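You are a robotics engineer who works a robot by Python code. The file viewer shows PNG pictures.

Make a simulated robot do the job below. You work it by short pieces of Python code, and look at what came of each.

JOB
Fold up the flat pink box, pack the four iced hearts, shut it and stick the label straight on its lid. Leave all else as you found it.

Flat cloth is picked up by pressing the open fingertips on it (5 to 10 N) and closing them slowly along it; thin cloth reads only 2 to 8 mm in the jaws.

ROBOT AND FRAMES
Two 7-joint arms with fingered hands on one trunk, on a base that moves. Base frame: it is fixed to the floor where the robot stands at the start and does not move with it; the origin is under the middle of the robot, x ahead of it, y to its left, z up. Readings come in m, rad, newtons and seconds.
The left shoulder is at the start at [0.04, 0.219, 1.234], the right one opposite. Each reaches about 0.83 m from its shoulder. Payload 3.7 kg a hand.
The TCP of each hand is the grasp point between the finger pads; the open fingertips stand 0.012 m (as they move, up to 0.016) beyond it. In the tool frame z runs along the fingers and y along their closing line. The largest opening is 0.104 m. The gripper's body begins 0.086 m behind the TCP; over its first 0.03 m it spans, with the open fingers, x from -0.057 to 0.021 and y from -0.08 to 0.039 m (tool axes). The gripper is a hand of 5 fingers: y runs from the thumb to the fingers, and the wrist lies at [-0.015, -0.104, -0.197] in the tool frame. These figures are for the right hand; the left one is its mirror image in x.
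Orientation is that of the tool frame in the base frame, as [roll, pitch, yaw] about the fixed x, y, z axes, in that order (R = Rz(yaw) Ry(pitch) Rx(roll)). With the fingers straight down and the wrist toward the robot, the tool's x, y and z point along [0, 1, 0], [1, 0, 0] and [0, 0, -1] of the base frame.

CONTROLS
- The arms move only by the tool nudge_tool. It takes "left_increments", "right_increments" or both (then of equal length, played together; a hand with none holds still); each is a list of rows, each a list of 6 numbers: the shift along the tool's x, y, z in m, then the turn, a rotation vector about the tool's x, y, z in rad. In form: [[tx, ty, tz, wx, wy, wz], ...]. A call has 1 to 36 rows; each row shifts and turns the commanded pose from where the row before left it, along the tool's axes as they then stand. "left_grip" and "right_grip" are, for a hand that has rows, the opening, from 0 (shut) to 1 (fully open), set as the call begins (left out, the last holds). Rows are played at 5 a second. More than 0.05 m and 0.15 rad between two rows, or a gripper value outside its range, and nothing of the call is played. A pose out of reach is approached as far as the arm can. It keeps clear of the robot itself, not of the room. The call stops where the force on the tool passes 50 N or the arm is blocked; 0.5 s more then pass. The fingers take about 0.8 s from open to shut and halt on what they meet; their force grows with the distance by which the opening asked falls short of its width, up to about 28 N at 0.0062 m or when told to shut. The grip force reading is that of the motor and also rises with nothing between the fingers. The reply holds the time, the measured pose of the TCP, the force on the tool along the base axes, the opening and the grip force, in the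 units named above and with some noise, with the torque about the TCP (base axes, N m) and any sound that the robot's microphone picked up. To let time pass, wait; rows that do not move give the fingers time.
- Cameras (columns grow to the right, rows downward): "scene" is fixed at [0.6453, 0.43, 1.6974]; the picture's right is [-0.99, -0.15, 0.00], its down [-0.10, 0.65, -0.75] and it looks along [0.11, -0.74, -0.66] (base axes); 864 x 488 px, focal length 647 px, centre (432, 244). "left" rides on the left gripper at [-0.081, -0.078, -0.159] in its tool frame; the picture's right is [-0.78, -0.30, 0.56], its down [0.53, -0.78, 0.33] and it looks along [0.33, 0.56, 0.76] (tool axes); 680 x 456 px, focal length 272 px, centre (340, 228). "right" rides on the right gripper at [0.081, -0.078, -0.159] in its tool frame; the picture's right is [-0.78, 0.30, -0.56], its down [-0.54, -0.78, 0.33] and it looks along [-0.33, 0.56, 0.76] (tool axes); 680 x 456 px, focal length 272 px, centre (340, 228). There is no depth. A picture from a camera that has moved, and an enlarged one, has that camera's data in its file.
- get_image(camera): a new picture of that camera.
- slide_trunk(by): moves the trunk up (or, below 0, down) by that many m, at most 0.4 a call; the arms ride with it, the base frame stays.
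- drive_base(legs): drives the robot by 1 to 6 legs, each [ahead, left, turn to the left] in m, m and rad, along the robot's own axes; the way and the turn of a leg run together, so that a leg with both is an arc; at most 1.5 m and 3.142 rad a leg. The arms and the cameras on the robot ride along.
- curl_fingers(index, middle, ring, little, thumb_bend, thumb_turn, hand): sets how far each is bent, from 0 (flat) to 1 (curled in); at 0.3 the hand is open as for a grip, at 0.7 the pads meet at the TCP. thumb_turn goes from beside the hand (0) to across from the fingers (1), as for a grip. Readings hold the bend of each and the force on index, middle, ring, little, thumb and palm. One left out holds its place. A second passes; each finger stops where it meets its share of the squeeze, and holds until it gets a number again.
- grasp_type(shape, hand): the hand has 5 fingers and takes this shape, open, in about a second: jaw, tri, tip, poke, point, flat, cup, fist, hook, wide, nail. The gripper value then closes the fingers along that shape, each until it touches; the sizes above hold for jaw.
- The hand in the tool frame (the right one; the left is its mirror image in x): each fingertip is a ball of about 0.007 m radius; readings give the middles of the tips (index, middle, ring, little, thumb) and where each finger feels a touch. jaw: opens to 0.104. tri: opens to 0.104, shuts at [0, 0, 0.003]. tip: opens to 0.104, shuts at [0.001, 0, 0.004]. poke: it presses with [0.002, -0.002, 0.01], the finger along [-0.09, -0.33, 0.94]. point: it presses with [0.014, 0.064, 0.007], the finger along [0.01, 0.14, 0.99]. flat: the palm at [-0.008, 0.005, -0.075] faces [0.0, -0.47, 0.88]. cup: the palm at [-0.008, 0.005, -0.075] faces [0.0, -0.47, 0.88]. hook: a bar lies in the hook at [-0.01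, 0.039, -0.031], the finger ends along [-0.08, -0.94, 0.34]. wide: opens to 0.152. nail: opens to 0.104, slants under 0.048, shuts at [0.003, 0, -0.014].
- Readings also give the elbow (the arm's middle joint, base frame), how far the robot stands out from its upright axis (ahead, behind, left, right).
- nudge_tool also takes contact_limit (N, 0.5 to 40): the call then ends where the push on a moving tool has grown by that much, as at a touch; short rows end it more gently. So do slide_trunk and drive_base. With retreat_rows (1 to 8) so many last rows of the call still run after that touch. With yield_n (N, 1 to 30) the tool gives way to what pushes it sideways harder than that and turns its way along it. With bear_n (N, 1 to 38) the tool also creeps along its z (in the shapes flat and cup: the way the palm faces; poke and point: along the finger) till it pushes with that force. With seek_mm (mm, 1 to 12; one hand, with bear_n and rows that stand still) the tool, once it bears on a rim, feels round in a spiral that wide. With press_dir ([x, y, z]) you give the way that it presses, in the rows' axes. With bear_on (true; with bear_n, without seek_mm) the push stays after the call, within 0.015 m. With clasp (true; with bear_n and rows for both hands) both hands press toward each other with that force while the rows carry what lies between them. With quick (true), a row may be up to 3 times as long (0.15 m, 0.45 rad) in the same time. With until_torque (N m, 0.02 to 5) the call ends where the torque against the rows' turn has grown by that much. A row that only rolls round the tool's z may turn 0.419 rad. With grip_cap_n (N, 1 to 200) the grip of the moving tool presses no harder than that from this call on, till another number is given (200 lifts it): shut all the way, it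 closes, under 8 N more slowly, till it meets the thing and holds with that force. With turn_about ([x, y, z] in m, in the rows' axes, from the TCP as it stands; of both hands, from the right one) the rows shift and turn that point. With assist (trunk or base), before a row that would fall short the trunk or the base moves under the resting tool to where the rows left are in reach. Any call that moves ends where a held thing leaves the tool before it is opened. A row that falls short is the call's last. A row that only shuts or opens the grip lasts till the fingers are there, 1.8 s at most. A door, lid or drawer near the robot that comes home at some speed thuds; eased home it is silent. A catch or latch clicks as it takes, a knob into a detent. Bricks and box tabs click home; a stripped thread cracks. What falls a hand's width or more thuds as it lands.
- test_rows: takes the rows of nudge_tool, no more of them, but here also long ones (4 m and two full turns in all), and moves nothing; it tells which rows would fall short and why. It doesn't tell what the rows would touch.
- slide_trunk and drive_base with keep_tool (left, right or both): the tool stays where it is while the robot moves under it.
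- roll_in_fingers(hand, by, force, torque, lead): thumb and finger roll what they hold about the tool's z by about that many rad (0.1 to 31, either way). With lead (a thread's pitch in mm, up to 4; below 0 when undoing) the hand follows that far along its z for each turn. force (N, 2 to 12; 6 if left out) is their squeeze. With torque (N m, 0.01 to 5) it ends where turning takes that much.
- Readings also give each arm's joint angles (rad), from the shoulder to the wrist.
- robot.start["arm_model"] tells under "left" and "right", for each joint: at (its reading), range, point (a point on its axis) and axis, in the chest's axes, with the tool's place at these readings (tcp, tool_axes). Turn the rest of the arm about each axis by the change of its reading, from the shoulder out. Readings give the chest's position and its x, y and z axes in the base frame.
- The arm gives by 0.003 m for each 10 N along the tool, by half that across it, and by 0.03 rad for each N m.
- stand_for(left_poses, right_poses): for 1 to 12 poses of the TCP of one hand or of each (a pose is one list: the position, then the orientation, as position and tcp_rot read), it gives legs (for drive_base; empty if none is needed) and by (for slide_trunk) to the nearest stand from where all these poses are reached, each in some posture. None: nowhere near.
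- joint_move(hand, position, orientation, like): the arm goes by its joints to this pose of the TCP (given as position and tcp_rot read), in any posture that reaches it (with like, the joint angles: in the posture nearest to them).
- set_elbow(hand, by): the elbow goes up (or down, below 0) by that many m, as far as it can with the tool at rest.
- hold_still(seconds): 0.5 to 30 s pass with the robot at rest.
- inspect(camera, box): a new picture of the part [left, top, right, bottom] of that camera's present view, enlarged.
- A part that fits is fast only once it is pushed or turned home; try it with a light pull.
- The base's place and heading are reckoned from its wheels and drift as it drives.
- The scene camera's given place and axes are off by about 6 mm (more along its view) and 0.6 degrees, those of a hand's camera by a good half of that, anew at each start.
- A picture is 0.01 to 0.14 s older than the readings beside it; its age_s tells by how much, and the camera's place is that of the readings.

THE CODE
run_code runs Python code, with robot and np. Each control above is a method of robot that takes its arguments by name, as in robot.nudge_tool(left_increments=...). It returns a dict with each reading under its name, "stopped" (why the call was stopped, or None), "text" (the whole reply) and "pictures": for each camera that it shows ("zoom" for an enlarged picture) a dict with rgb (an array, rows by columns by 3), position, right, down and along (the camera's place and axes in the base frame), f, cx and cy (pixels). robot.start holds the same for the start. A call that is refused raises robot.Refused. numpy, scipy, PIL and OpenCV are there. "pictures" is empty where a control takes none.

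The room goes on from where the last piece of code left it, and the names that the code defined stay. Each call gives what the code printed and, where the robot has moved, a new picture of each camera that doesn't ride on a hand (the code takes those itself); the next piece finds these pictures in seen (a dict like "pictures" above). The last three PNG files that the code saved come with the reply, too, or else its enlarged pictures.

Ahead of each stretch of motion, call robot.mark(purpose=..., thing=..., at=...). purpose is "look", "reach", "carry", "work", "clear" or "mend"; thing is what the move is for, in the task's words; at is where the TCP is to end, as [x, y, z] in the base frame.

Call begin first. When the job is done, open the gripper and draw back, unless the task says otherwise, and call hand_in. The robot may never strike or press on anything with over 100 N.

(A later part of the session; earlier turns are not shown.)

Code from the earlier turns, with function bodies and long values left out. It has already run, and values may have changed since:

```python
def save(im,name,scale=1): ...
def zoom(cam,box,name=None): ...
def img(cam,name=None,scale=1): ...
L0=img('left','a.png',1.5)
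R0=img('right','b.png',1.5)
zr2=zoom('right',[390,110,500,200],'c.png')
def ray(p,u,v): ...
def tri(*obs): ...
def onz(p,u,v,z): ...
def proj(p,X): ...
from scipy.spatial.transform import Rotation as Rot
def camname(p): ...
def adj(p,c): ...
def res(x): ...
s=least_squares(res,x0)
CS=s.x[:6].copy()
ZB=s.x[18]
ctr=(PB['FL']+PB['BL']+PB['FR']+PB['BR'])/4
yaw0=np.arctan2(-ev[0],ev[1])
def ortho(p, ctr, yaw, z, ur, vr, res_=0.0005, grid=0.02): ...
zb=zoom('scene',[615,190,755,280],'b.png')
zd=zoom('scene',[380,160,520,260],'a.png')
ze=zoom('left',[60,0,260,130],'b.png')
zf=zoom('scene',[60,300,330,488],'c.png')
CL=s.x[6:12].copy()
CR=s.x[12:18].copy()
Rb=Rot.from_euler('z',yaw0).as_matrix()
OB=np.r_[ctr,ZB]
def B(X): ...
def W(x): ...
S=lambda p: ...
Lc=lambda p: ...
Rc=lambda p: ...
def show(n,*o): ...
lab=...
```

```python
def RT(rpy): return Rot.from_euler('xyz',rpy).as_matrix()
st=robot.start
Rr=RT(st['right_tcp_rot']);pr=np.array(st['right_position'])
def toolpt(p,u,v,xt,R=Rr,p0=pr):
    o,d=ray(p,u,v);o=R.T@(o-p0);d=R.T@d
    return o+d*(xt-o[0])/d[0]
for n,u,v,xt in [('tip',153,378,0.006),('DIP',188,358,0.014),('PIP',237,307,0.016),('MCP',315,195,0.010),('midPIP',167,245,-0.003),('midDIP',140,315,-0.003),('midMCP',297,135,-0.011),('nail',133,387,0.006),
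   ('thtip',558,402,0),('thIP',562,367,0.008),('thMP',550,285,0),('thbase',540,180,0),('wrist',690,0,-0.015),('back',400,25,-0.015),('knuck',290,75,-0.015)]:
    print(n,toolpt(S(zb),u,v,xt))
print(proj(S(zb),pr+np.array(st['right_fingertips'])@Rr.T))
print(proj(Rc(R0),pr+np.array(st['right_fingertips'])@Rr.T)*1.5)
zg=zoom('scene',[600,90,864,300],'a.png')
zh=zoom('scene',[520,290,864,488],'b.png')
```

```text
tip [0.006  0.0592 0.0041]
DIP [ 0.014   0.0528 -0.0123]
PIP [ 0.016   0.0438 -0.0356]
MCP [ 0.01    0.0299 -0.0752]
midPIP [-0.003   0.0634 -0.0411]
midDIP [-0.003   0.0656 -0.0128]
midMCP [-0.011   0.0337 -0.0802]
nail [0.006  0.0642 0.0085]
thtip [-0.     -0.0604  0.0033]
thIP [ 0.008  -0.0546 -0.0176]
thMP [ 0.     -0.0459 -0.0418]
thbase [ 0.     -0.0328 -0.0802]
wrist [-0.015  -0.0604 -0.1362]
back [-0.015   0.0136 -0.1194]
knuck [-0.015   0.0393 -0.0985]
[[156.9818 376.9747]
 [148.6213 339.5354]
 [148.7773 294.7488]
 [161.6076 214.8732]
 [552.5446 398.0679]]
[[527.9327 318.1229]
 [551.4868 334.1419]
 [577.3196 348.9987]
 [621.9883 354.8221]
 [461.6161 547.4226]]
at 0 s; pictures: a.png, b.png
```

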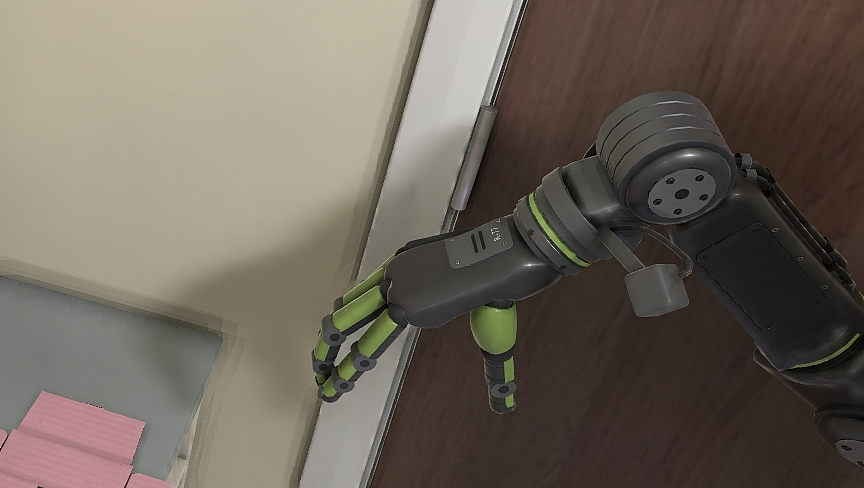

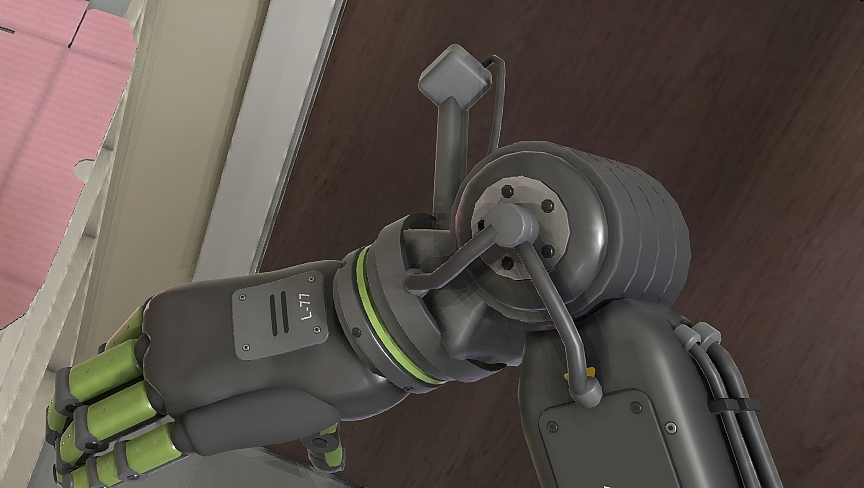

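```python
AM=st['arm_model']
def rv(a,t): return Rot.from_rotvec(np.asarray(a)/np.linalg.norm(a)*t).as_matrix()
def _rod(a,t):
    K=np.array([[0,-a[2],a[1]],[a[2],0,-a[0]],[-a[1],a[0],0]]);return np.eye(3)+np.sin(t)*K+(1-np.cos(t))*K@K
ARM={}
for h in('left','right'):
    m=AM[h];ax=np.array(m['axis']);ax/=np.linalg.norm(ax,axis=1)[:,None]
    U_,_,V_=np.linalg.svd(np.array(m['tool_axes']).T)
    ARM[h]=dict(at=np.array(m['at']),ax=ax,pt=np.array(m['point']),tcp=np.array(m['tcp']),R=U_@V_,rng=np.array(m['range']))
def fk(h,q):
    m=ARM[h];R=np.eye(3);t=np.zeros(3);P=[];A=[]
    for i in range(7):
        p=R@m['pt'][i]+t;a=R@m['ax'][i];P.append(p);A.append(a)
        Q=_rod(a,q[i]-m['at'][i]);R=Q@R;t=Q@(t-p)+p
    return R@m['tcp']+t,R@m['R'],np.array(P),np.array(A)
def ik(h,p,R,q0,qn=None,it=60,wn=0.0):
    q=np.array(q0,float);rng=ARM[h]['rng']
    for _ in range(it):
        x,Rx,P,A=fk(h,q)
        e=np.r_[p-x,0.3*Rot.from_matrix(R@Rx.T).as_rotvec()]
        if np.linalg.norm(e)<1e-4 and wn==0: break
        J=np.r_[np.cross(A,x-P).T,0.3*A.T]
        Jp=J.T@np.linalg.inv(J@J.T+1e-4*np.eye(6))
        dq=Jp@e
        if qn is not None: dq+=wn*(np.eye(7)-Jp@J)@(qn-q)
        dq*=min(1,0.3/max(1e-9,abs(dq).max()))
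        q=np.clip(q+dq,rng[:,0]+0.03,rng[:,1]-0.03)
    return q,np.linalg.norm(e)
R0d=np.array([[0,1,0],[1,0,0],[0,0,-1.]]).T
def ORI(yaw=0,pitch=0,roll=0):
    # box-frame orientation: pitch>0 lifts the fingers forward; yaw>0 to the left; roll about the hand's horizontal heading
    return Rot.from_euler('z',yaw,degrees=True).as_matrix()@Rot.from_euler('x',roll,degrees=True).as_matrix()@Rot.from_euler('y',-pitch,degrees=True).as_matrix()@R0d
print(ORI(0,70)[:,2])
def chest(u,v,hd,z=1.2337): return np.array([u,v,z-ZB]),Rot.from_euler('z',hd,degrees=True).as_matrix()
def trypath(h,poses,base,q0,n=8):
    c,Rc_=chest(*base);q=np.array(q0);x,R,_,_=fk(h,q);x=c+Rc_@x;R=Rc_@R;out=[]
    for name,p,Rt in poses:
        w=Rot.from_matrix(R.T@Rt).as_rotvec();worst=0
        for s_ in np.linspace(0,1,n+1)[1:]:
            q,e=ik(h,Rc_.T@(x+(p-x)*s_-c),Rc_.T@R@Rot.from_rotvec(w*s_).as_matrix(),q);worst=max(worst,e)
        x,R=np.array(p),Rt;P=fk(h,q)[2]@Rc_.T+c
        print('  %-10s err %.3f'%(name,worst),np.round(q,2),'elbow',np.round(P[3],2),'wrist',np.round(P[5],2))
tipR=np.array([0.010,0.084,-0.012]);tipL=tipR*[-1,1,1]
def viatip(p,R,t): return np.array(p)-R@t,R
PR=[('pinch',np.array([-0.092,-0.035,0]),ORI(0,70)),('lift',np.array([-0.135,-0.035,0.07]),ORI(0,70)),('fold',np.array([-0.085,-0.035,0.04]),ORI(0,-20)),('press',np.array([-0.10,-0.035,0.01]),ORI(0,0)),
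('earB',*viatip([0.02,-0.14,0.02],ORI(55,0),tipR)),('earF',*viatip([-0.11,-0.14,0.02],ORI(30,-10),tipR)),('flap',*viatip([-0.09,-0.15,-0.015],ORI(20,30),tipR)),('in',*viatip([-0.045,-0.09,0.012],ORI(60,-25),tipR)),('pinchw',np.array([-0.045,-0.1,0.02]),ORI(90,0)),('label',np.array([0.14,-0.234,0.075]),ORI(0,75))]
PL=[('dust',*viatip([0.1,0.13,0.01],ORI(-70,0),tipL)),('lidup',*viatip([-0.02,0.12,0.1],ORI(-70,0),tipL)),('earB',*viatip([0.02,0.14,0.02],ORI(-55,0),tipL)),('earF',*viatip([-0.11,0.14,0.02],ORI(-30,-10),tipL)),('flap',*viatip([-0.09,0.15,-0.015],ORI(-20,30),tipL)),('pinchw',np.array([-0.045,0.1,0.02]),ORI(-90,0)),('hold',*viatip([-0.045,0.0,0.007],ORI(-45,-25),tipL)),('heart',np.array([0.135,0.34,0.02]),ORI(0,0)),('place',np.array([-0.045,-0.06,0.02]),ORI(-45,0))]
for base in [(-0.55,0.16,0),(-0.58,0.18,-12)]:
    print(base);trypath('right',PR,base,st['right_joint angles']);trypath('left',PL,base,st['left_joint angles'])
```

```text
[ 0.9397  0.     -0.342 ]
(-0.55, 0.16, 0)
  pinch      err 0.000 [-0.24  0.17 -0.24  1.44  0.44  0.73 -0.31] elbow [-0.57 -0.11  0.1 ] wrist [-0.31 -0.05 -0.03]
  lift       err 0.000 [-0.46  0.17 -0.17  1.83  0.47  0.55 -0.4 ] elbow [-0.63 -0.11  0.12] wrist [-0.36 -0.05  0.04]
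  fold       err 0.000 [ 0.42 -0.31  0.27  1.74 -0.34 -1.77 -0.31] elbow [-0.37  0.03  0.14] wrist [-0.12 -0.05  0.26]
  press      err 0.000 [ 0.09 -0.36  0.26  1.98 -0.16 -1.35 -0.37] elbow [-0.47  0.05  0.12] wrist [-0.2  -0.05  0.21]
  earB       err 0.000 [ 0.61  0.35  0.36  1.03  0.7  -1.61 -1.38] elbow [-0.33 -0.17  0.18] wrist [-0.07 -0.31  0.21]
  earF       err 0.000 [ 0.1   0.17  0.5   1.94  0.51 -1.81 -0.83] elbow [-0.46 -0.12  0.1 ] wrist [-0.23 -0.24  0.24]
  flap       err 0.000 [-0.06 -0.08  0.83  1.59  1.16 -1.18 -1.49] elbow [-0.52 -0.05  0.09] wrist [-0.32 -0.26  0.05]
  in         err 0.000 [ 0.52  0.3   0.05  1.44  0.45 -1.89 -1.07] elbow [-0.34 -0.15  0.16] wrist [-0.07 -0.18  0.26]
  pinchw     err 0.000 [ 0.64  0.26  0.1   1.1   0.82 -1.85 -1.61] elbow [-0.31 -0.14  0.18] wrist [-0.03 -0.2   0.22]
  label      err 0.001 [ 0.82  0.26  1.2   0.13  1.76 -1.12 -2.72] elbow [-0.29 -0.16  0.21] wrist [-0.08 -0.25  0.03]
  dust       err 0.003 [ 1.18 -0.05 -1.07  0.13  1.67 -1.   -1.35] elbow [-0.22  0.35  0.3 ] wrist [0.06 0.32 0.2 ]
  lidup      err 1.237 [ 2.05 -0.37 -1.26  0.06  1.72 -1.78 -2.97] elbow [-0.26  0.25  0.55] wrist [-0.02  0.14  0.67]
  earB       err 0.801 [ 1.55 -0.37 -1.37  0.06  1.87 -1.95 -2.97] elbow [-0.22  0.25  0.41] wrist [0.05 0.14 0.4 ]
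  earF       err 0.865 [ 1.28 -0.37 -1.51  0.06  1.84 -1.98 -2.97] elbow [-0.24  0.25  0.33] wrist [0.03 0.14 0.25]
  flap       err 0.909 [ 1.49 -0.37 -1.41  0.06  1.98 -1.98 -2.97] elbow [-0.22  0.25  0.39] wrist [0.05 0.14 0.37]
  pinchw     err 0.858 [ 1.32 -0.37 -1.44  0.06  2.1  -1.86 -2.66] elbow [-0.23  0.25  0.34] wrist [0.03 0.14 0.28]
  hold       err 0.615 [ 1.19 -0.37 -1.59  0.06  2.   -1.8  -2.34] elbow [-0.25  0.25  0.3 ] wrist [0.01 0.14 0.2 ]
  heart      err 0.961 [ 1.53  0.19 -2.51  0.8  -1.47  0.38 -2.24] elbow [-0.2   0.43  0.38] wrist [0.03 0.36 0.22]
  place      err 0.003 [ 1.44 -0.37 -2.25  0.85 -1.72  0.47 -2.37] elbow [-0.23  0.25  0.36] wrist [-0.11  0.03  0.22]
(-0.58, 0.18, -12)
  pinch      err 0.000 [ 0.03  0.19 -0.47  1.23  0.48  0.71 -0.27] elbow [-0.57 -0.1   0.1 ] wrist [-0.31 -0.05 -0.03]
  lift       err 0.000 [-0.18  0.23 -0.37  1.67  0.52  0.48 -0.39] elbow [-0.64 -0.1   0.1 ] wrist [-0.36 -0.05  0.04]
  fold       err 0.000 [ 0.59 -0.35  0.16  1.38 -0.31 -1.65 -0.27] elbow [-0.39  0.02  0.17] wrist [-0.12 -0.05  0.26]
  press      err 0.000 [ 0.26 -0.36  0.13  1.69 -0.17 -1.3  -0.37] elbow [-0.47  0.05  0.13] wrist [-0.2  -0.05  0.21]
  earB       err 0.013 [ 1.19  0.24  0.15  0.06  0.62 -1.25 -1.66] elbow [-0.32 -0.18  0.32] wrist [-0.08 -0.3   0.21]
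  earF       err 1.287 [ 1.79  0.85 -2.54  1.64 -1.33  0.3   2.97] elbow [-0.42 -0.31  0.44] wrist [-0.23 -0.24  0.24]
  flap       err 0.068 [ 1.08  0.9  -2.19  1.36 -1.59 -0.63  2.97] elbow [-0.46 -0.31  0.3 ] wrist [-0.32 -0.26  0.05]
  in         err 0.579 [ 2.36  0.06 -2.54  1.94 -1.87 -0.38  2.97] elbow [-0.36 -0.1   0.62] wrist [-0.22  0.04  0.41]
  pinchw     err 0.577 [ 2.02  0.21 -2.54  1.38 -2.35 -0.82  2.97] elbow [-0.32 -0.15  0.53] wrist [-0.09 -0.06  0.37]
  label      err 0.408 [ 1.04  0.3  -1.85  0.36 -1.49 -1.02  2.86] elbow [-0.35 -0.17  0.25] wrist [-0.11 -0.22  0.08]
  dust       err 0.000 [ 1.09  0.29 -1.08  0.5   1.64 -0.95 -1.11] elbow [-0.21  0.4   0.28] wrist [0.06 0.32 0.2 ]
  lidup      err 0.000 [ 1.04  0.73 -1.2   1.56  1.37 -0.95 -0.31] elbow [-0.24  0.54  0.29] wrist [-0.06  0.31  0.29]
  earB       err 0.000 [ 0.91  0.69 -1.23  1.45  1.12 -0.77 -0.05] elbow [-0.26  0.53  0.26] wrist [-0.07  0.31  0.21]
  earF       err 0.000 [ 0.75  0.67 -1.25  2.04  0.54 -1.36  0.96] elbow [-0.28  0.53  0.23] wrist [-0.23  0.24  0.24]
  flap       err 0.000 [ 0.28  0.6  -1.28  1.76 -0.82 -0.97  1.65] elbow [-0.38  0.53  0.15] wrist [-0.32  0.26  0.05]
  pinchw     err 0.008 [ 1.63  0.16 -2.54  1.12  0.06  0.47  1.6 ] elbow [-0.18  0.36  0.42] wrist [-0.03  0.2   0.22]
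  hold       err 0.212 [ 1.95 -0.32 -2.54  1.31 -0.21  0.4   2.97] elbow [-0.24  0.22  0.51] wrist [-0.16  0.02  0.31]
  heart      err 0.403 [ 2.01  0.28 -2.54  1.37  1.06 -0.05  1.98] elbow [-0.2   0.4   0.53] wrist [-0.03  0.23  0.37]
  place      err 0.000 [ 1.53 -0.23 -2.4   0.9   1.49 -0.39  0.91] elbow [-0.22  0.24  0.38] wrist [-0.11  0.02  0.22]
at 0 s; pictures: none, as the robot has not moved
```

```python
for h in ARM:
    x,R,P,A=fk(h,np.zeros(7));print(h,x,'\n',R,'\n',np.c_[P,A])
```

```text
left [ 0.0037  0.2047 -0.83  ] 
 [[-0.0001  0.7997 -0.6004]
 [ 1.     -0.0007 -0.0011]
 [-0.0013 -0.6004 -0.7997]] 
 [[ 0.0376  0.1523  0.0005  0.     -1.      0.0014]
 [ 0.0376  0.2209  0.0004  1.      0.      0.0019]
 [ 0.0377  0.2207 -0.0948 -0.0019  0.0014  1.    ]
 [ 0.0581  0.2204 -0.3168 -0.     -1.      0.0014]
 [ 0.0383  0.2203 -0.4105 -0.0018  0.0014  1.    ]
 [ 0.0386  0.22   -0.6096  0.0001 -1.      0.0014]
 [ 0.0387  0.2199 -0.6645 -0.0018  0.0013  1.    ]]
right [ 0.004  -0.2036 -0.8295] 
 [[-0.0001  0.7998 -0.6003]
 [ 1.     -0.0008 -0.0013]
 [-0.0015 -0.6003 -0.7998]] 
 [[ 0.0376 -0.1489  0.0009  0.     -1.      0.0014]
 [ 0.0376 -0.2174  0.001  -1.     -0.     -0.002 ]
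 [ 0.0378 -0.2175 -0.0942  0.002  -0.0015 -1.    ]
 [ 0.0583 -0.2179 -0.3162  0.     -1.      0.0014]
 [ 0.0384 -0.2179 -0.4099  0.0019 -0.0015 -1.    ]
 [ 0.0389 -0.2183 -0.609   0.0001 -1.      0.0015]
 [ 0.0389 -0.2183 -0.664   0.002  -0.0015 -1.    ]]
at 0 s; pictures: none, as the robot has not moved
```

```python
def Rx_(t): c,s_=np.cos(t),np.sin(t);return np.array([[1,0,0],[0,c,-s_],[0,s_,c]])
def Ry_(t): c,s_=np.cos(t),np.sin(t);return np.array([[c,0,s_],[0,1,0],[-s_,0,c]])
def Rz_(t): c,s_=np.cos(t),np.sin(t);return np.array([[c,-s_,0],[s_,c,0],[0,0,1]])
RZ0=np.array([[0,0.7998,-0.6003],[1,0,0],[0,-0.6003,-0.7998]])
UA=np.array([0.0205,0,-0.3172]);FA=np.array([-0.0205,0,-0.293])
RNG=ARM['left']['rng']
def sg(h): return 1 if h=='left' else -1
def wristT(h): return np.array([0.015*sg(h),-0.104,-0.197])
def aik(h,p,R,sw):
    # p,R in chest frame; sw: swivel, 0=elbow down, + = outward
    s_=sg(h);Sx=np.array([0.0376,0.219*s_,0]);Wp=p+R@wristT(h);d=Wp-Sx;L=np.linalg.norm(d)
    a,b=np.linalg.norm(UA),np.linalg.norm(FA)
    c=(L*L-a*a-b*b)/(2*a*b)
    if abs(c)>1: return []
    q4=np.arccos(c)+np.arctan2(0.0205,0.3172)+np.arctan2(0.0205,0.293)
    d0=UA+Ry_(-q4)@FA;n0=d0/np.linalg.norm(d0);e0=UA-n0*(UA@n0);e0/=np.linalg.norm(e0)
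    n=d/L;dn=np.array([-0.3,0,-1.]);dn-=n*(dn@n);dn/=np.linalg.norm(dn);out=np.cross(n,dn)*s_
    e=np.cos(sw)*dn+np.sin(sw)*out
    Ru=np.c_[n,e,np.cross(n,e)]@np.c_[n0,e0,np.cross(n0,e0)].T
    a1=np.arctan2(Ru[0,2],Ru[2,2]);a2=-np.arcsin(Ru[1,2]);a3=np.arctan2(Ru[1,0],Ru[1,1])
    M=(Ru@Ry_(-q4)).T@R@RZ0.T
    b2=np.arccos(np.clip(M[2,2],-1,1));b1=np.arctan2(M[1,2],M[0,2]);b3=np.arctan2(M[2,1],-M[2,0])
    wr=lambda t:(t+np.pi)%(2*np.pi)-np.pi
    return [(np.array([-a1,s_*a2,s_*a3,q4,s_*b1,-b2,s_*b3]),Sx+Ru@UA,Wp),(np.array([-a1,s_*a2,s_*a3,q4,s_*wr(b1+np.pi),b2,s_*wr(b3+np.pi)]),Sx+Ru@UA,Wp)]
for sw in (0.5,0.7,0.9): print(aik('right',ARM['right']['tcp'],ARM['right']['R'],sw)[0][:2])
def feas(h,p,R,base,wall=-0.27):
    c,Rc_=chest(*base);ok=[]
    for sw in np.radians(np.arange(-30,130,5)):
        for k,(q,E,Wp) in enumerate(aik(h,Rc_.T@(np.array(p)-c),Rc_.T@R,sw)):
            m=np.minimum(q-RNG[:,0],RNG[:,1]-q).min()
            Eb=c+Rc_@E
            if m>0.08 and Eb[1]>wall and np.hypot(E[0],E[1])>0.21: ok.append((round(np.degrees(sw)),k,m))
    return ok
def summ(ok):
    o=''
    for k in (0,1):
        a=[x for x in ok if x[1]==k]
        o+=('[%4d,%4d] %.2f '%(a[0][0],a[-1][0],max(x[2] for x in a)) if a else '      -          ')
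    return o
bases=[(-0.46,0.16,0),(-0.47,0.17,-12),(-0.46,0.16,0,1.18),(-0.50,0.14,-5)]
for h,PP in(('right',PR),('left',PL)):
    for n,p,R in PP: print(h,'%-7s'%n,' | '.join(summ(feas(h,p,R,b)) for b in bases))
```

```text
(array([-0.1083,  0.7051,  0.4842,  2.2577,  0.8288, -1.6237,  0.1363]), array([ 0.0302, -0.4318, -0.236 ]))
(array([-0.2203,  0.8601,  0.4647,  2.2577,  0.8989, -1.4817,  0.2573]), array([ 0.0118, -0.4654, -0.1991]))
(array([-0.3532,  1.0155,  0.4734,  2.2577,  0.9526, -1.3325,  0.3709]), array([-0.0004, -0.4935, -0.1558]))
right pinch   [  15, 110] 0.67 [ -10, 110] 0.87  | [  20, 125] 0.65 [  -5, 125] 0.95  | [  15, 110] 0.67 [ -10, 110] 0.67  | [  15, 120] 0.70 [   0, 120] 0.90 
right lift    [  15,  60] 0.56 [ -15,  60] 0.56  | [ -10, 120] 0.62 [ -10, 120] 0.62  | [ -20,  50] 0.35 [ -20,  50] 0.35  | [  10,  55] 0.63 [ -10,  55] 0.63 
right fold    [  -5, 125] 0.35 [  30, 125] 0.35  | [  -5, 125] 0.52 [  30, 125] 0.51  | [  45, 125] 0.22 [  45, 125] 0.22  | [  -5, 125] 0.42 [  35, 125] 0.41 
right press   [   0,  50] 0.26       -           | [   5, 125] 0.42       -           | [   0,  50] 0.13       -           | [   5, 125] 0.44       -          
right earB    [ -20,  35] 0.62 [ -20,  35] 0.62  | [ -30,  45] 0.72 [ -20,  45] 0.72  | [  -5,  30] 0.47 [  -5,  30] 0.47  | [ -30,  30] 0.61 [ -25,  30] 0.61 
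right earF    [  -5,  45] 0.32 [  -5,  45] 0.32  | [ -10,  45] 0.48 [ -10,  45] 0.40  | [  10,  35] 0.22 [  10,  35] 0.22  | [ -15,  35] 0.43 [ -10,  35] 0.37 
right flap    [   0,  65] 0.59 [   0,  65] 0.59  | [ -10,  65] 0.79 [ -10,  65] 0.82  | [   0,  65] 0.56 [   0,  65] 0.56  | [  -5,  55] 0.73 [  -5,  55] 0.73 
right in      [  25,  40] 0.27 [  25,  40] 0.27  | [  20,  50] 0.38 [  20,  50] 0.38  | [  35,  35] 0.09 [  35,  35] 0.09  | [  15,  40] 0.29 [  15,  40] 0.29 
right pinchw  [  15,  45] 0.48 [  15,  45] 0.48  | [  10,  65] 0.66 [  10,  65] 0.66  | [  20,  40] 0.34 [  20,  40] 0.34  | [   5,  50] 0.55 [   5,  50] 0.55 
right label   [ -30,   0] 0.50 [ -30,  75] 1.00  | [ -30,  40] 0.47 [ -30, 125] 0.63  | [ -30,   5] 0.52 [ -30,  55] 1.14  | [ -30,   0] 0.46 [ -30, 125] 0.71 
left dust    [ -20, 125] 0.84 [ -10, 125] 0.65  | [ -30, 125] 1.11 [ -15, 125] 0.62  | [ -20, 125] 0.89 [ -10, 125] 0.59  | [ -30, 125] 0.91 [ -15, 125] 0.76 
left lidup   [  -5, 125] 0.62 [  -5,  55] 0.37  | [  -5, 125] 0.48 [  -5, 125] 0.34  | [  10, 125] 0.56 [  10,  45] 0.26  | [ -10, 125] 0.69 [ -10,  75] 0.40 
left earB    [   0, 125] 0.73 [   0, 125] 0.52  | [  -5, 125] 0.60 [  -5, 120] 0.45  | [  -5, 125] 0.63 [   0, 125] 0.47  | [ -15, 125] 0.80 [  -5, 125] 0.41 
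left earF    [  10, 125] 0.25 [  70, 125] 0.23  | [   5, 125] 0.16 [  85, 125] 0.16  | [  10, 125] 0.14 [  55, 125] 0.14  | [   5, 125] 0.26 [  60, 125] 0.23 
left flap    [ -20, 115] 0.63 [ -10, 115] 0.63  | [ -25, 115] 0.59 [ -20, 115] 0.59  | [ -25, 115] 0.43 [  -5, 115] 0.43  | [ -10, 120] 0.62 [   0, 120] 0.62 
left pinchw  [   0, 125] 0.74 [   0, 125] 0.55  | [  -5, 125] 0.85 [  -5, 125] 0.57  | [   0, 125] 0.77 [   0, 125] 0.50  | [ -10, 125] 0.86 [ -10, 125] 0.64 
left hold    [  20, 125] 0.45 [  35, 125] 0.45  | [  10, 125] 0.65 [  35, 125] 0.65  | [  35, 125] 0.45 [  35, 125] 0.45  | [  10, 125] 0.59 [  40, 125] 0.58 
left heart   [ -25, 125] 1.02 [  45, 125] 0.51  | [ -30, 125] 0.95 [  45, 125] 0.42  | [ -25, 125] 0.99 [  40, 125] 0.59  | [ -30, 125] 1.10 [  40, 125] 0.58 
left place   [  30, 125] 0.25 [  60, 125] 0.25  | [  15, 125] 0.45 [  60, 125] 0.41  | [  35, 125] 0.27 [  55, 125] 0.27  | [  15, 125] 0.40 [  50, 125] 0.39
at 0 s; pictures: none, as the robot has not moved
```

```python
from scipy.spatial.transform import Slerp
LAST=dict(st);CMD={}
def upd(r):
    global LAST
    for k,v in r.items():
        if k not in('pictures','text'): LAST[k]=v
    return r
def meas(h):  # box frame
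    return B(LAST[h+'_position']),Rb.T@RT(LAST[h+'_tcp_rot'])
def sync(*hs):
    for h in hs or ('left','right'): CMD[h]=meas(h)
sync()
def dense(h,wps,t=np.zeros(3),start=None,smooth=0.0):
    # wps: list of (point position, R[, step]) for tool point t -> dense list of (p_tcp,R,cost)
    p0,R0_=start or CMD[h];t=np.asarray(t,float)
    P=[p0+R0_@t];Rs=[R0_];St=[]
    for w in wps:
        P.append(np.array(w[0],float));Rs.append(Rs[-1] if w[1] is None else w[1]);St.append(w[2] if len(w)>2 else 0.035)
    out=[];c=0
    out.append((p0,R0_,0.0))
    for i in range(len(wps)):
        w=Rot.from_matrix(Rs[i].T@Rs[i+1]).as_rotvec();n=20
        for k in range(1,n+1):
            f=k/n;R=Rs[i]@Rot.from_rotvec(w*f).as_matrix();x=P[i]+(P[i+1]-P[i])*f;p=x-R@t
            c+=max(np.linalg.norm(P[i+1]-P[i])/n/St[i],np.linalg.norm(w)/n/min(0.13,max(0.06,St[i]*6)),np.linalg.norm(p-out[-1][0])/0.042,1e-6)
            out.append((p,R,c))
    return out
def sample(d,n):
    cs=np.array([x[2] for x in d]);P=np.array([x[0] for x in d]);sl=Slerp(cs,Rot.from_matrix([x[1] for x in d]))
    ts=np.clip(np.linspace(0,cs[-1],n+1),0,cs[-1])
    return [(np.array([np.interp(t,cs,P[:,k]) for k in range(3)]),sl(t).as_matrix()) for t in ts]
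def torows(ps):
    return [[float(x) for x in np.r_[a[1].T@(b[0]-a[0]),Rot.from_matrix(a[1].T@b[1]).as_rotvec()]] for a,b in zip(ps[:-1],ps[1:])]
def plan(left=None,right=None,tl=np.zeros(3),tr=np.zeros(3),n=None):
    D={}
    if left: D['left']=dense('left',left,tl)
    if right: D['right']=dense('right',right,tr)
    n=max(n or 1,*[int(np.ceil(d[-1][2]-1e-6)) for d in D.values()])
    return {h:sample(d,n) for h,d in D.items()}
def test(pl):
    n=len(next(iter(pl.values())))-1
    k=max(1,int(np.ceil(n/36)))
    kw={h+'_increments':torows(ps[::k]+([ps[-1]] if n%k else [])) for h,ps in pl.items()}
    r=robot.test_rows(**kw);print('rows',n,'TEST:',r['text'][:900]);return r
def rep(r=None,hs=('left','right')):
    if r is not None and r.get('stopped'): print('STOPPED:',r['stopped'])
    if r is not None:
        for k in r:
            if 'sound' in k or 'heard' in k or 'short' in k or 'note' in k: print(k,r[k])
    for h in hs:
        p,R=meas(h);e=np.linalg.norm(Rot.from_matrix(CMD[h][1].T@R).as_rotvec())
        print(h,'tcp',p,'err',np.round((p-CMD[h][0])*1000,1),'%.3f'%e,'F',np.round(Rb.T@np.array(LAST[h+'_contact_force']),1),'w',LAST[h+'_gripper_width'],'ff',LAST[h+'_finger forces'])
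        print('    q',LAST[h+'_joint angles'],'elbow',np.round(B(LAST[h+'_elbow']),3))
KNOWN=set(st.keys())
def run(pl,still=0,quiet=False,**kw):
    n=len(next(iter(pl.values())))-1;i=0
    while i<n:
        m=n-i if n-i+still<=36 else min(36,(n-i+1)//2)
        a={h+'_increments':torows(ps[i:i+m+1])+([[0.]*6]*still if i+m==n else []) for h,ps in pl.items()}
        r=upd(robot.nudge_tool(**a,**kw));i+=m
        ex={k:v for k,v in r.items() if k not in KNOWN}
        if ex: print('extra',ex)
        if r.get('stopped'):
            sync(*pl.keys());break
        for h,ps in pl.items(): CMD[h]=ps[i]
    if not quiet: rep(r,tuple(pl.keys()))
    return r
def mark(purpose,thing,at): robot.mark(purpose=purpose,thing=thing,at=[float(x) for x in W(at)])
# stand
GOAL=(-0.48,0.17,-8)
c0=B([0,0,0]);h0=-np.degrees(yaw0)
def to_now(p,R):
    M=Rz_(np.radians(h0-GOAL[2]));return np.r_[c0[:2],0]+M@(np.array(p)-np.r_[GOAL[:2],0]),M@R
pre=to_now([-0.165,-0.05,0.09],ORI(0,35))
pl=plan(right=[pre]);r=test(pl);print({k:v for k,v in r.items() if k not in('text',)})
```

```text
rows 7 TEST: right hand would fall short: row 4, 5, 6, 7 (row 4: joint 4 at its end (1 is at the shoulder); short by 0.021 m and 0.052 rad; another posture of the arm reaches the last pose; with assist the robot looks for a place from which the rows are in reach)
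right fingertips at the last pose, as now bent (base frame): [[0.388, -0.16, 0.945], [0.392, -0.177, 0.944], [0.392, -0.194, 0.948], [0.382, -0.21, 0.962], [0.293, -0.18, 0.878]]
{'stopped': None, 'right hand would fall short': 'row 4, 5, 6, 7 (row 4: joint 4 at its end (1 is at the shoulder); short by 0.021 m and 0.052 rad; another posture of the arm reaches the last pose; with assist the robot looks for a place from which the rows are in reach)', 'right fingertips at the last pose, as now bent (base frame)': [[0.388, -0.16, 0.945], [0.392, -0.177, 0.944], [0.392, -0.194, 0.948], [0.382, -0.21, 0.962], [0.293, -0.18, 0.878]], 'pictures': {}}
at 0 s; pictures: scene
```

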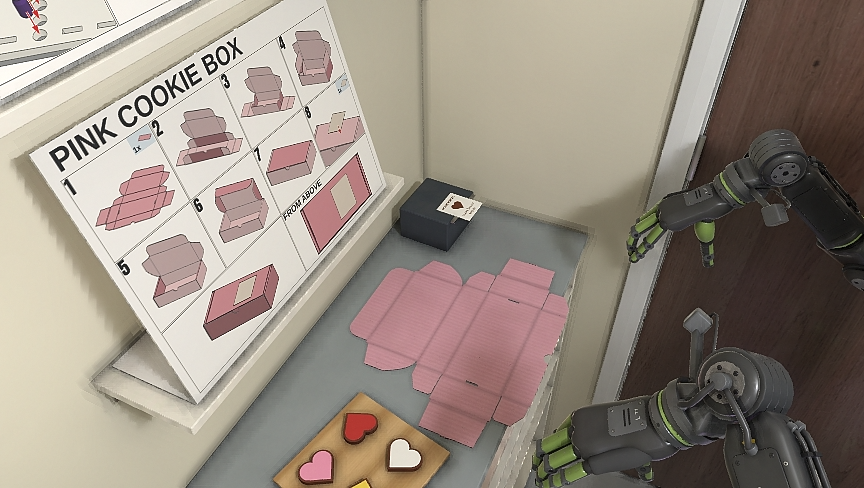

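```python
for GOAL in [(-0.48,0.17,-8),(-0.50,0.17,-8)]:
    pre=to_now([-0.15,-0.045,0.04],ORI(0,55))
    wp=[pre,to_now([-0.09,-0.035,0.0],ORI(0,75)),to_now([-0.135,-0.035,0.08],ORI(0,70)),to_now([-0.14,-0.035,0.01],ORI(0,70))]
    for a in (40,60,80,100,115):
        wp.append(to_now([-0.101-0.039*np.cos(np.radians(a)),-0.035,0.039*np.sin(np.radians(a))],ORI(0,90-a)))
    wp.append(to_now([-0.11,-0.035,0.012],ORI(0,0)))
    for k in (1,2,3,6,9,10):
        pl=plan(right=wp[:k]);r=test(pl)
```

```text
rows 8 TEST: every row is in reach
right fingertips at the last pose, as now bent (base frame): [[0.389, -0.155, 0.91], [0.393, -0.172, 0.91], [0.392, -0.189, 0.912], [0.377, -0.206, 0.921], [0.322, -0.17, 0.814]]
rows 11 TEST: every row is in reach
right fingertips at the last pose, as now bent (base frame): [[0.429, -0.139, 0.879], [0.433, -0.156, 0.88], [0.431, -0.173, 0.881], [0.415, -0.191, 0.884], [0.399, -0.149, 0.766]]
rows 13 TEST: every row is in reach
right fingertips at the last pose, as now bent (base frame): [[0.389, -0.144, 0.957], [0.393, -0.161, 0.958], [0.392, -0.178, 0.959], [0.375, -0.196, 0.964], [0.35, -0.156, 0.848]]
rows 21 TEST: every row is in reach
right fingertips at the last pose, as now bent (base frame): [[0.433, -0.138, 0.884], [0.436, -0.155, 0.884], [0.437, -0.172, 0.887], [0.428, -0.189, 0.902], [0.333, -0.159, 0.826]]
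rows 28 TEST: every row is in reach
right fingertips at the last pose, as now bent (base frame): [[0.468, -0.134, 0.832], [0.47, -0.15, 0.831], [0.474, -0.167, 0.834], [0.483, -0.181, 0.852], [0.364, -0.154, 0.882]]
rows 31 TEST: every row is in reach
right fingertips at the last pose, as now bent (base frame): [[0.449, -0.136, 0.833], [0.453, -0.153, 0.832], [0.455, -0.17, 0.836], [0.455, -0.185, 0.855], [0.334, -0.159, 0.834]]
rows 8 TEST: every row is in reach
right fingertips at the last pose, as now bent (base frame): [[0.409, -0.152, 0.91], [0.412, -0.169, 0.91], [0.412, -0.186, 0.912], [0.397, -0.203, 0.921], [0.342, -0.168, 0.814]]
rows 11 TEST: every row is in reach
right fingertips at the last pose, as now bent (base frame): [[0.449, -0.136, 0.879], [0.453, -0.153, 0.88], [0.451, -0.17, 0.881], [0.435, -0.188, 0.884], [0.419, -0.147, 0.766]]
rows 13 TEST: every row is in reach
right fingertips at the last pose, as now bent (base frame): [[0.409, -0.142, 0.957], [0.413, -0.158, 0.958], [0.411, -0.176, 0.959], [0.395, -0.193, 0.964], [0.37, -0.154, 0.848]]
rows 21 TEST: every row is in reach
right fingertips at the last pose, as now bent (base frame): [[0.453, -0.136, 0.884], [0.456, -0.152, 0.884], [0.457, -0.169, 0.887], [0.448, -0.186, 0.903], [0.353, -0.156, 0.826]]
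rows 28 TEST: every row is in reach
right fingertips at the last pose, as now bent (base frame): [[0.488, -0.131, 0.832], [0.49, -0.147, 0.831], [0.494, -0.164, 0.834], [0.503, -0.178, 0.853], [0.384, -0.151, 0.882]]
rows 31 TEST: every row is in reach
right fingertips at the last pose, as now bent (base frame): [[0.469, -0.133, 0.833], [0.473, -0.15, 0.832], [0.475, -0.167, 0.836], [0.475, -0.182, 0.855], [0.354, -0.156, 0.834]]
at 0 s; pictures: scene
```

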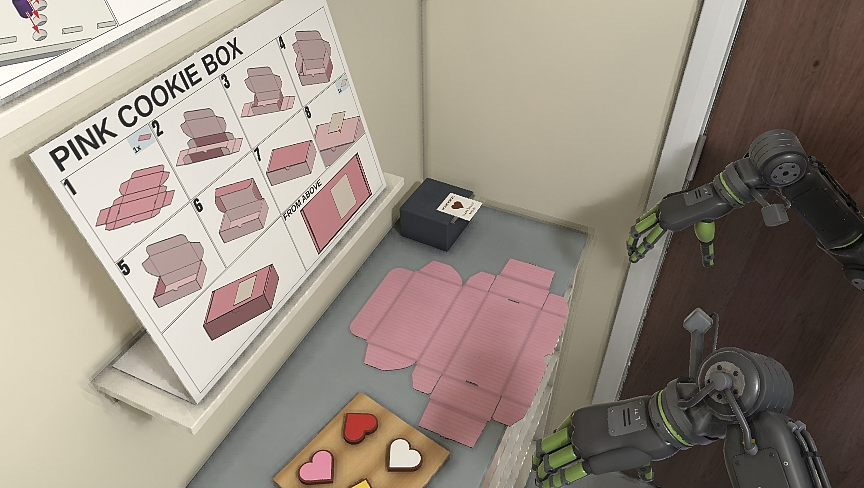

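```python
zH_s=zoom('scene',[270,385,455,488]);zH_l=zoom('left',[315,60,435,190]);zLab_s=zoom('scene',[425,180,495,230])
GOAL=(-0.50,0.17,-8)
mark('reach','front wall of the flat pink box',[-0.09,-0.035,0])
r=upd(robot.grasp_type(shape='tri',hand='right'))
r=upd(robot.grasp_type(shape='point',hand='left'))
print(r['text'])
pre=to_now([-0.155,-0.045,0.04],ORI(0,55))
sync()
r=run(plan(right=[pre]),right_grip=0.7)
print(r['text'])
zi=zoom('scene',[520,350,720,488],'a.png')
L1=img('left','b.png',1.5)
```

```text
time_s: 2.5
left_position: [0.5153, 0.0144, 1.0042]
left_tcp_rot: [-3.14, -0.004, 1.57]
left_contact_force: [-0.3, -0.1, 0.0]
left_moment: [-0.02, 0.01, 0.0]
left_gripper_width: 0.0
left_grasp_force: 0.1
left_shape: point
left_bend: [0.28, 0.96, 0.98, 0.97, 1.0, 0.61]
left_finger forces: [0.0, 0.0, 0.2, 0.0, 0.1, 0.0]
left_fingertips: [[-0.0139, 0.0644, -0.0001], [0.0101, -0.0084, -0.0518], [0.0252, -0.0099, -0.0591], [0.0368, -0.0111, -0.0614], [-0.0204, 0.0329, -0.0267]]
left_joint angles: [1.148, 0.309, -1.164, 1.782, 0.585, -1.695, 1.185]
left_elbow: [0.3226, 0.2963, 1.1174]
right_position: [0.3721, -0.395, 0.9753]
right_tcp_rot: [-3.14, -0.001, 1.57]
right_contact_force: [-0.5, -0.3, -0.1]
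right_moment: [0.0, -0.02, 0.03]
right_gripper_width: 0.1022
right_grasp_force: 0.1
right_shape: tri
right_bend: [0.31, 0.3, 0.95, 0.96, 0.3, 0.97]
right_finger forces: [0.0, 0.0, 0.1, 0.1, 0.1, 0.0]
right_fingertips: [[0.0088, 0.0582, 0.0027], [-0.0088, 0.0588, 0.0034], [-0.0252, -0.0067, -0.0552], [-0.0356, -0.0085, -0.061], [-0.0001, -0.0599, 0.0022]]
right_joint angles: [-0.073, 0.648, 0.501, 2.25, 0.801, -1.669, 0.082]
right_elbow: [0.0368, -0.4154, 0.9852]
trunk travel left (down, up): [-0.471, 0.0]
robot x, y, heading: [-0.0004, -0.0003, 0.002]
stands out: [0.587, 0.288, 0.362, 0.493]
chest position: [0.0022, -0.001, 1.2337]
chest axes: [[1.0, 0.0, -0.0019], [0.0, 1.0, 0.0014], [0.0019, -0.0014, 1.0]]
extra {"right joints allow a turn about the tool's z of": [0.349, -4.712]}
right tcp [-0.3053  0.0613  0.0426] err [-0.9 -0.1  2.6] 0.005 F [0.6 0.4 0. ] w 0.0728 ff [0.1, 0.0, 0.0, 0.0, 0.0, 0.0]
    q [-0.614, 0.199, -0.171, 2.023, 0.485, 0.244, -0.415] elbow [-0.749 -0.188  0.142]
time_s: 5.2
left_position: [0.5155, 0.0149, 1.0041]
left_tcp_rot: [-3.14, -0.004, 1.57]
left_contact_force: [0.8, -0.7, 0.9]
left_moment: [-0.01, 0.01, -0.01]
left_gripper_width: 0.0
left_grasp_force: 0.1
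left_shape: point
left_bend: [0.29, 1.0, 1.0, 1.0, 0.98, 0.87]
left_finger forces: [0.0, 0.1, 0.0, 0.0, 0.0, 0.0]
left_fingertips: [[-0.0136, 0.0622, -0.0002], [0.0095, -0.0071, -0.0574], [0.0247, -0.0101, -0.0622], [0.0374, -0.01, -0.0676], [-0.018, 0.0308, -0.0268]]
left_joint angles: [1.148, 0.307, -1.164, 1.777, 0.585, -1.691, 1.183]
left_elbow: [0.3246, 0.2958, 1.1147]
right_position: [0.3707, -0.1647, 0.8655]
right_tcp_rot: [2.184, -0.002, 1.714]
right_contact_force: [0.7, 0.2, 0.0]
right_moment: [0.04, 0.01, 0.01]
right_gripper_width: 0.0728
right_grasp_force: 0.0
right_shape: tri
right_bend: [0.42, 0.42, 0.95, 0.96, 0.42, 0.99]
right_finger forces: [0.1, 0.0, 0.0, 0.0, 0.0, 0.0]
right_fingertips: [[0.0087, 0.0428, 0.0037], [-0.0077, 0.044, 0.0037], [-0.0252, -0.0067, -0.0552], [-0.0359, -0.0086, -0.0618], [0.0003, -0.0441, 0.0033]]
right_joint angles: [-0.614, 0.199, -0.171, 2.023, 0.485, 0.244, -0.415]
right_elbow: [-0.1262, -0.2772, 0.9649]
right joints allow a turn about the tool's z of: [0.349, -4.712]
trunk travel left (down, up): [-0.471, 0.0]
robot x, y, heading: [-0.0004, -0.0003, 0.002]
stands out: [0.586, 0.288, 0.363, 0.337]
chest position: [0.0015, -0.0006, 1.2336]
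chest axes: [[1.0, 0.0, -0.0012], [0.0, 1.0, 0.0004], [0.0012, -0.0004, 1.0]]
at 5 s; pictures: scene, a.png, b.png
```

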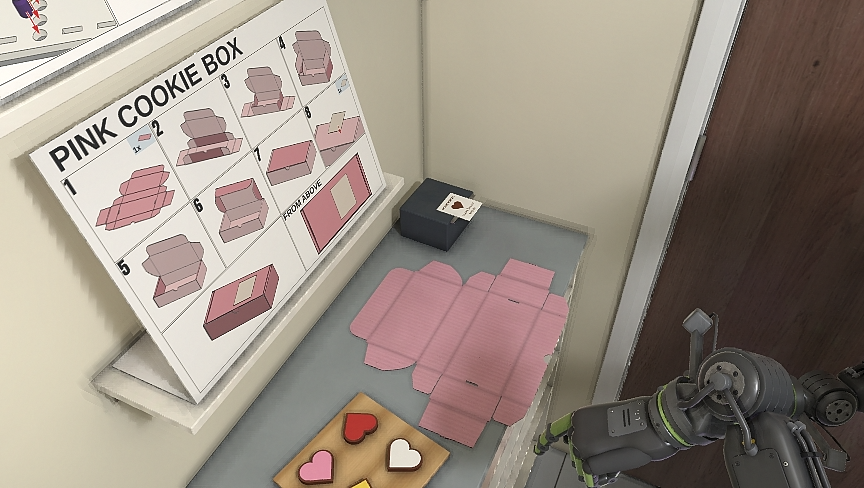

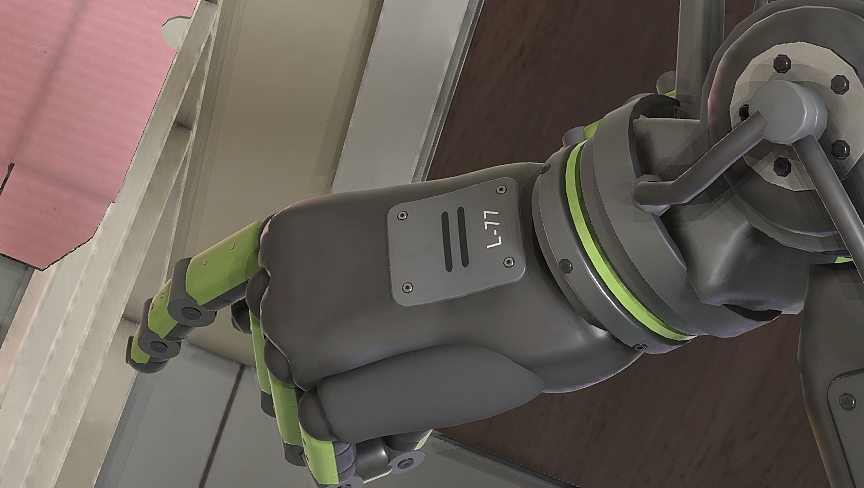

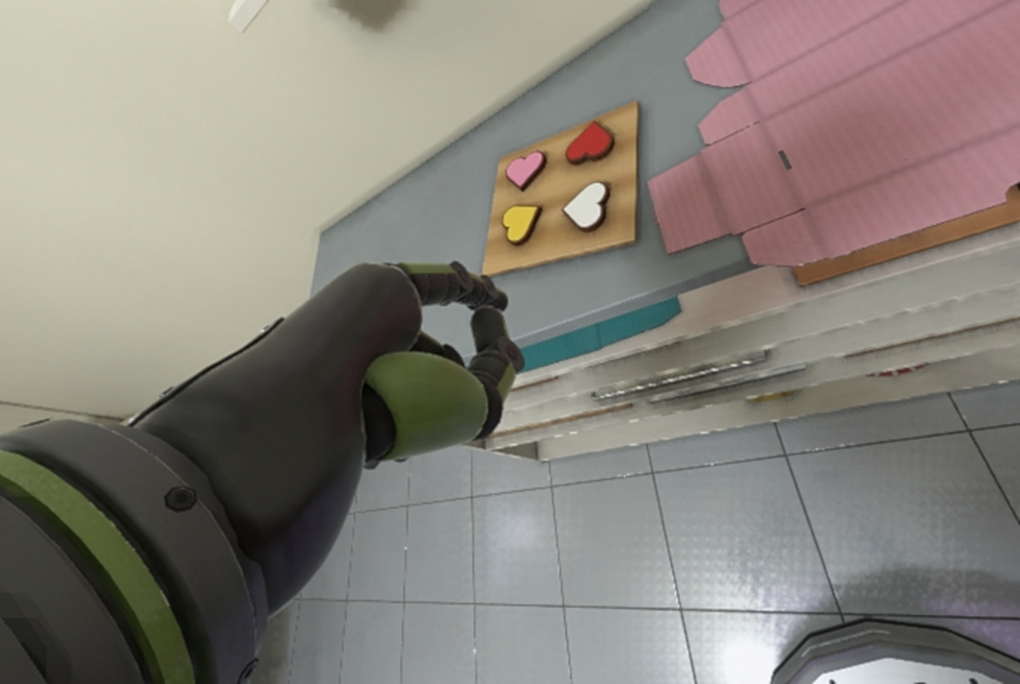

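```python
x,y,hd=LAST['robot x, y, heading']
gw=W([GOAL[0],GOAL[1],0])[:2]-[x,y];th=np.radians(GOAL[2])+yaw0-hd
d=Rz_(-hd)[:2,:2]@gw
V=np.array([[np.sin(th)/th,-(1-np.cos(th))/th],[(1-np.cos(th))/th,np.sin(th)/th]])
leg=list(np.linalg.solve(V,d))+[th];print(leg)
r=upd(robot.drive_base(legs=[[float(a) for a in leg]]))
print(r['text']);sync();rep(r)
print(B(np.r_[LAST['robot x, y, heading'][:2],0]),np.degrees(LAST['robot x, y, heading'][2]-yaw0))
L1=img('left','a.png',1.5);R1=img('right','b.png',1.5)
```

```text
[np.float64(0.21330133239557228), np.float64(0.04154198655530261), np.float64(-0.4312816257832539)]
time_s: 7.5
left_position: [0.6876, -0.21, 1.0033]
left_tcp_rot: [-3.137, -0.001, 1.131]
left_contact_force: [0.3, -0.5, 0.1]
left_moment: [-0.01, 0.01, -0.01]
left_gripper_width: 0.0
left_grasp_force: 0.0
left_shape: point
left_bend: [0.29, 1.0, 1.0, 1.0, 0.98, 0.87]
left_finger forces: [0.0, 0.1, 0.0, 0.0, 0.0, 0.1]
left_fingertips: [[-0.0136, 0.0622, -0.0002], [0.0105, -0.0083, -0.0573], [0.0247, -0.0101, -0.0622], [0.0374, -0.01, -0.0676], [-0.018, 0.0308, -0.0268]]
left_joint angles: [1.148, 0.307, -1.164, 1.775, 0.585, -1.691, 1.182]
left_elbow: [0.6314, 0.1273, 1.115]
right_position: [0.4788, -0.3113, 0.8648]
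right_tcp_rot: [2.183, -0.002, 1.276]
right_contact_force: [0.3, 0.4, -0.5]
right_moment: [0.01, 0.01, 0.0]
right_gripper_width: 0.0728
right_grasp_force: 0.0
right_shape: tri
right_bend: [0.42, 0.42, 0.95, 0.96, 0.42, 0.99]
right_finger forces: [0.0, 0.0, 0.0, 0.0, 0.0, 0.0]
right_fingertips: [[0.0087, 0.0428, 0.0037], [-0.0077, 0.044, 0.0037], [-0.0252, -0.0067, -0.0552], [-0.0359, -0.0086, -0.0618], [0.0003, -0.0441, 0.0033]]
right_joint angles: [-0.614, 0.199, -0.171, 2.021, 0.485, 0.244, -0.415]
right_elbow: [-0.0175, -0.2041, 0.9656]
trunk travel left (down, up): [-0.471, 0.0]
robot x, y, heading: [0.2137, -0.0047, -0.445]
stands out: [0.587, 0.288, 0.363, 0.337]
chest position: [0.2157, -0.0059, 1.2325]
chest axes: [[0.9051, -0.4252, -0.002], [0.4252, 0.9051, 0.0003], [0.0017, -0.0011, 1.0]]
left tcp [0.0113 0.1084 0.1804] err [0. 0. 0.] 0.000 F [ 0.4 -0.4  0.1] w 0.0 ff [0.0, 0.1, 0.0, 0.0, 0.0, 0.1]
    q [1.148, 0.307, -1.164, 1.775, 0.585, -1.691, 1.182] elbow [-0.139  0.416  0.292]
right tcp [-0.1598 -0.0483  0.0419] err [0. 0. 0.] 0.000 F [ 0.2  0.5 -0.5] w 0.0728 ff [0.0, 0.0, 0.0, 0.0, 0.0, 0.0]
    q [-0.614, 0.199, -0.171, 2.021, 0.485, 0.244, -0.415] elbow [-0.666 -0.087  0.143]
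[-0.5015  0.1698 -0.8229] -8.900596503426804
at 7 s; pictures: scene, a.png, b.png
```

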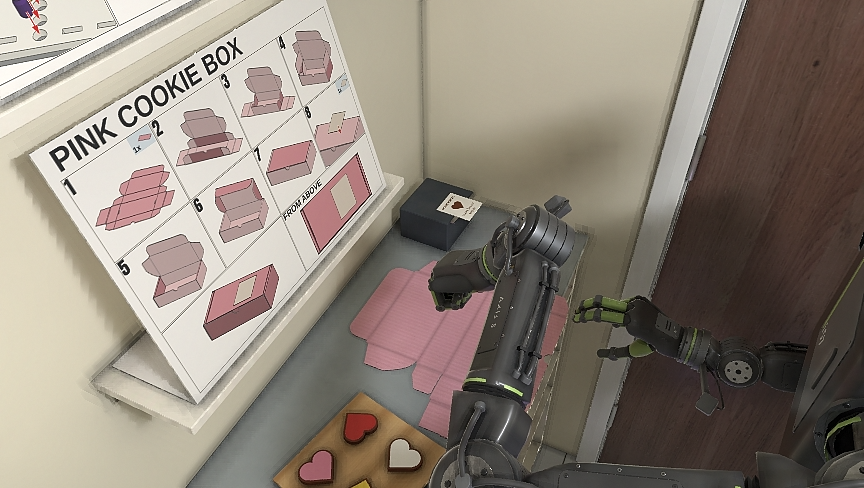

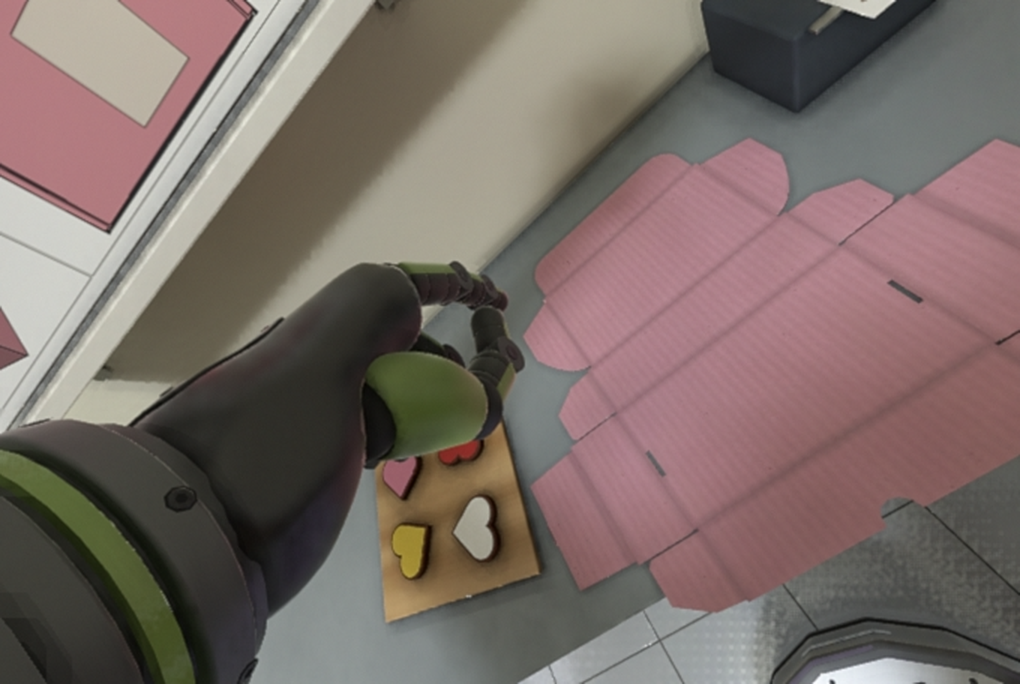

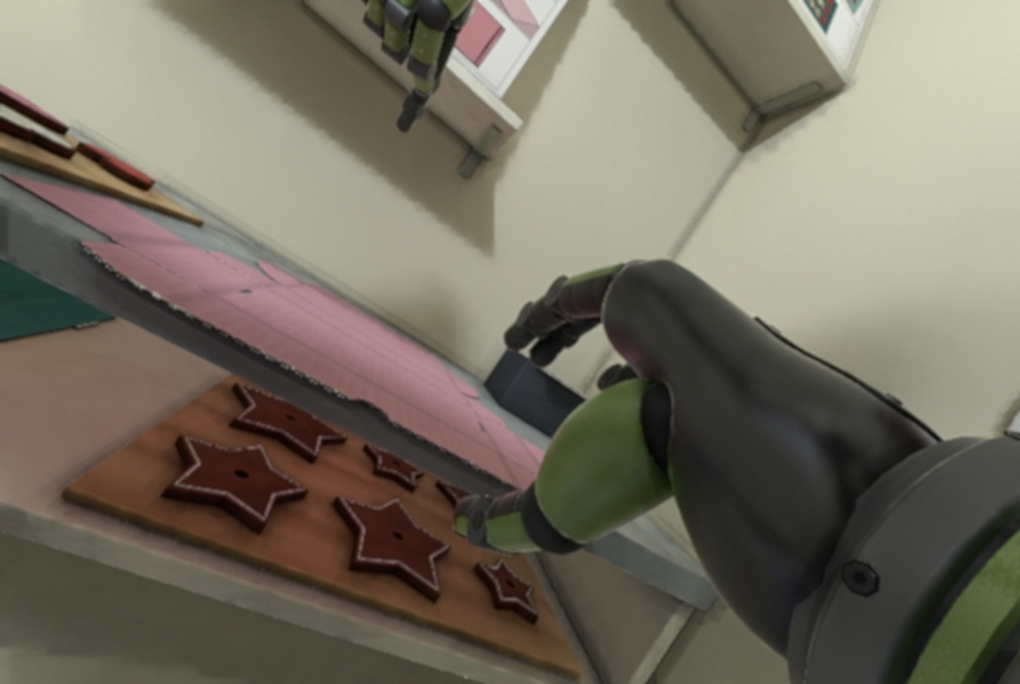

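```python
zl2=zoom('left',[340,240,600,420],'a.png')
zl3=zoom('left',[450,70,680,250],'b.png')
zr3=zoom('right',[0,100,270,300],'c.png')
```

```text
at 7 s; pictures: a.png, b.png, c.png
```

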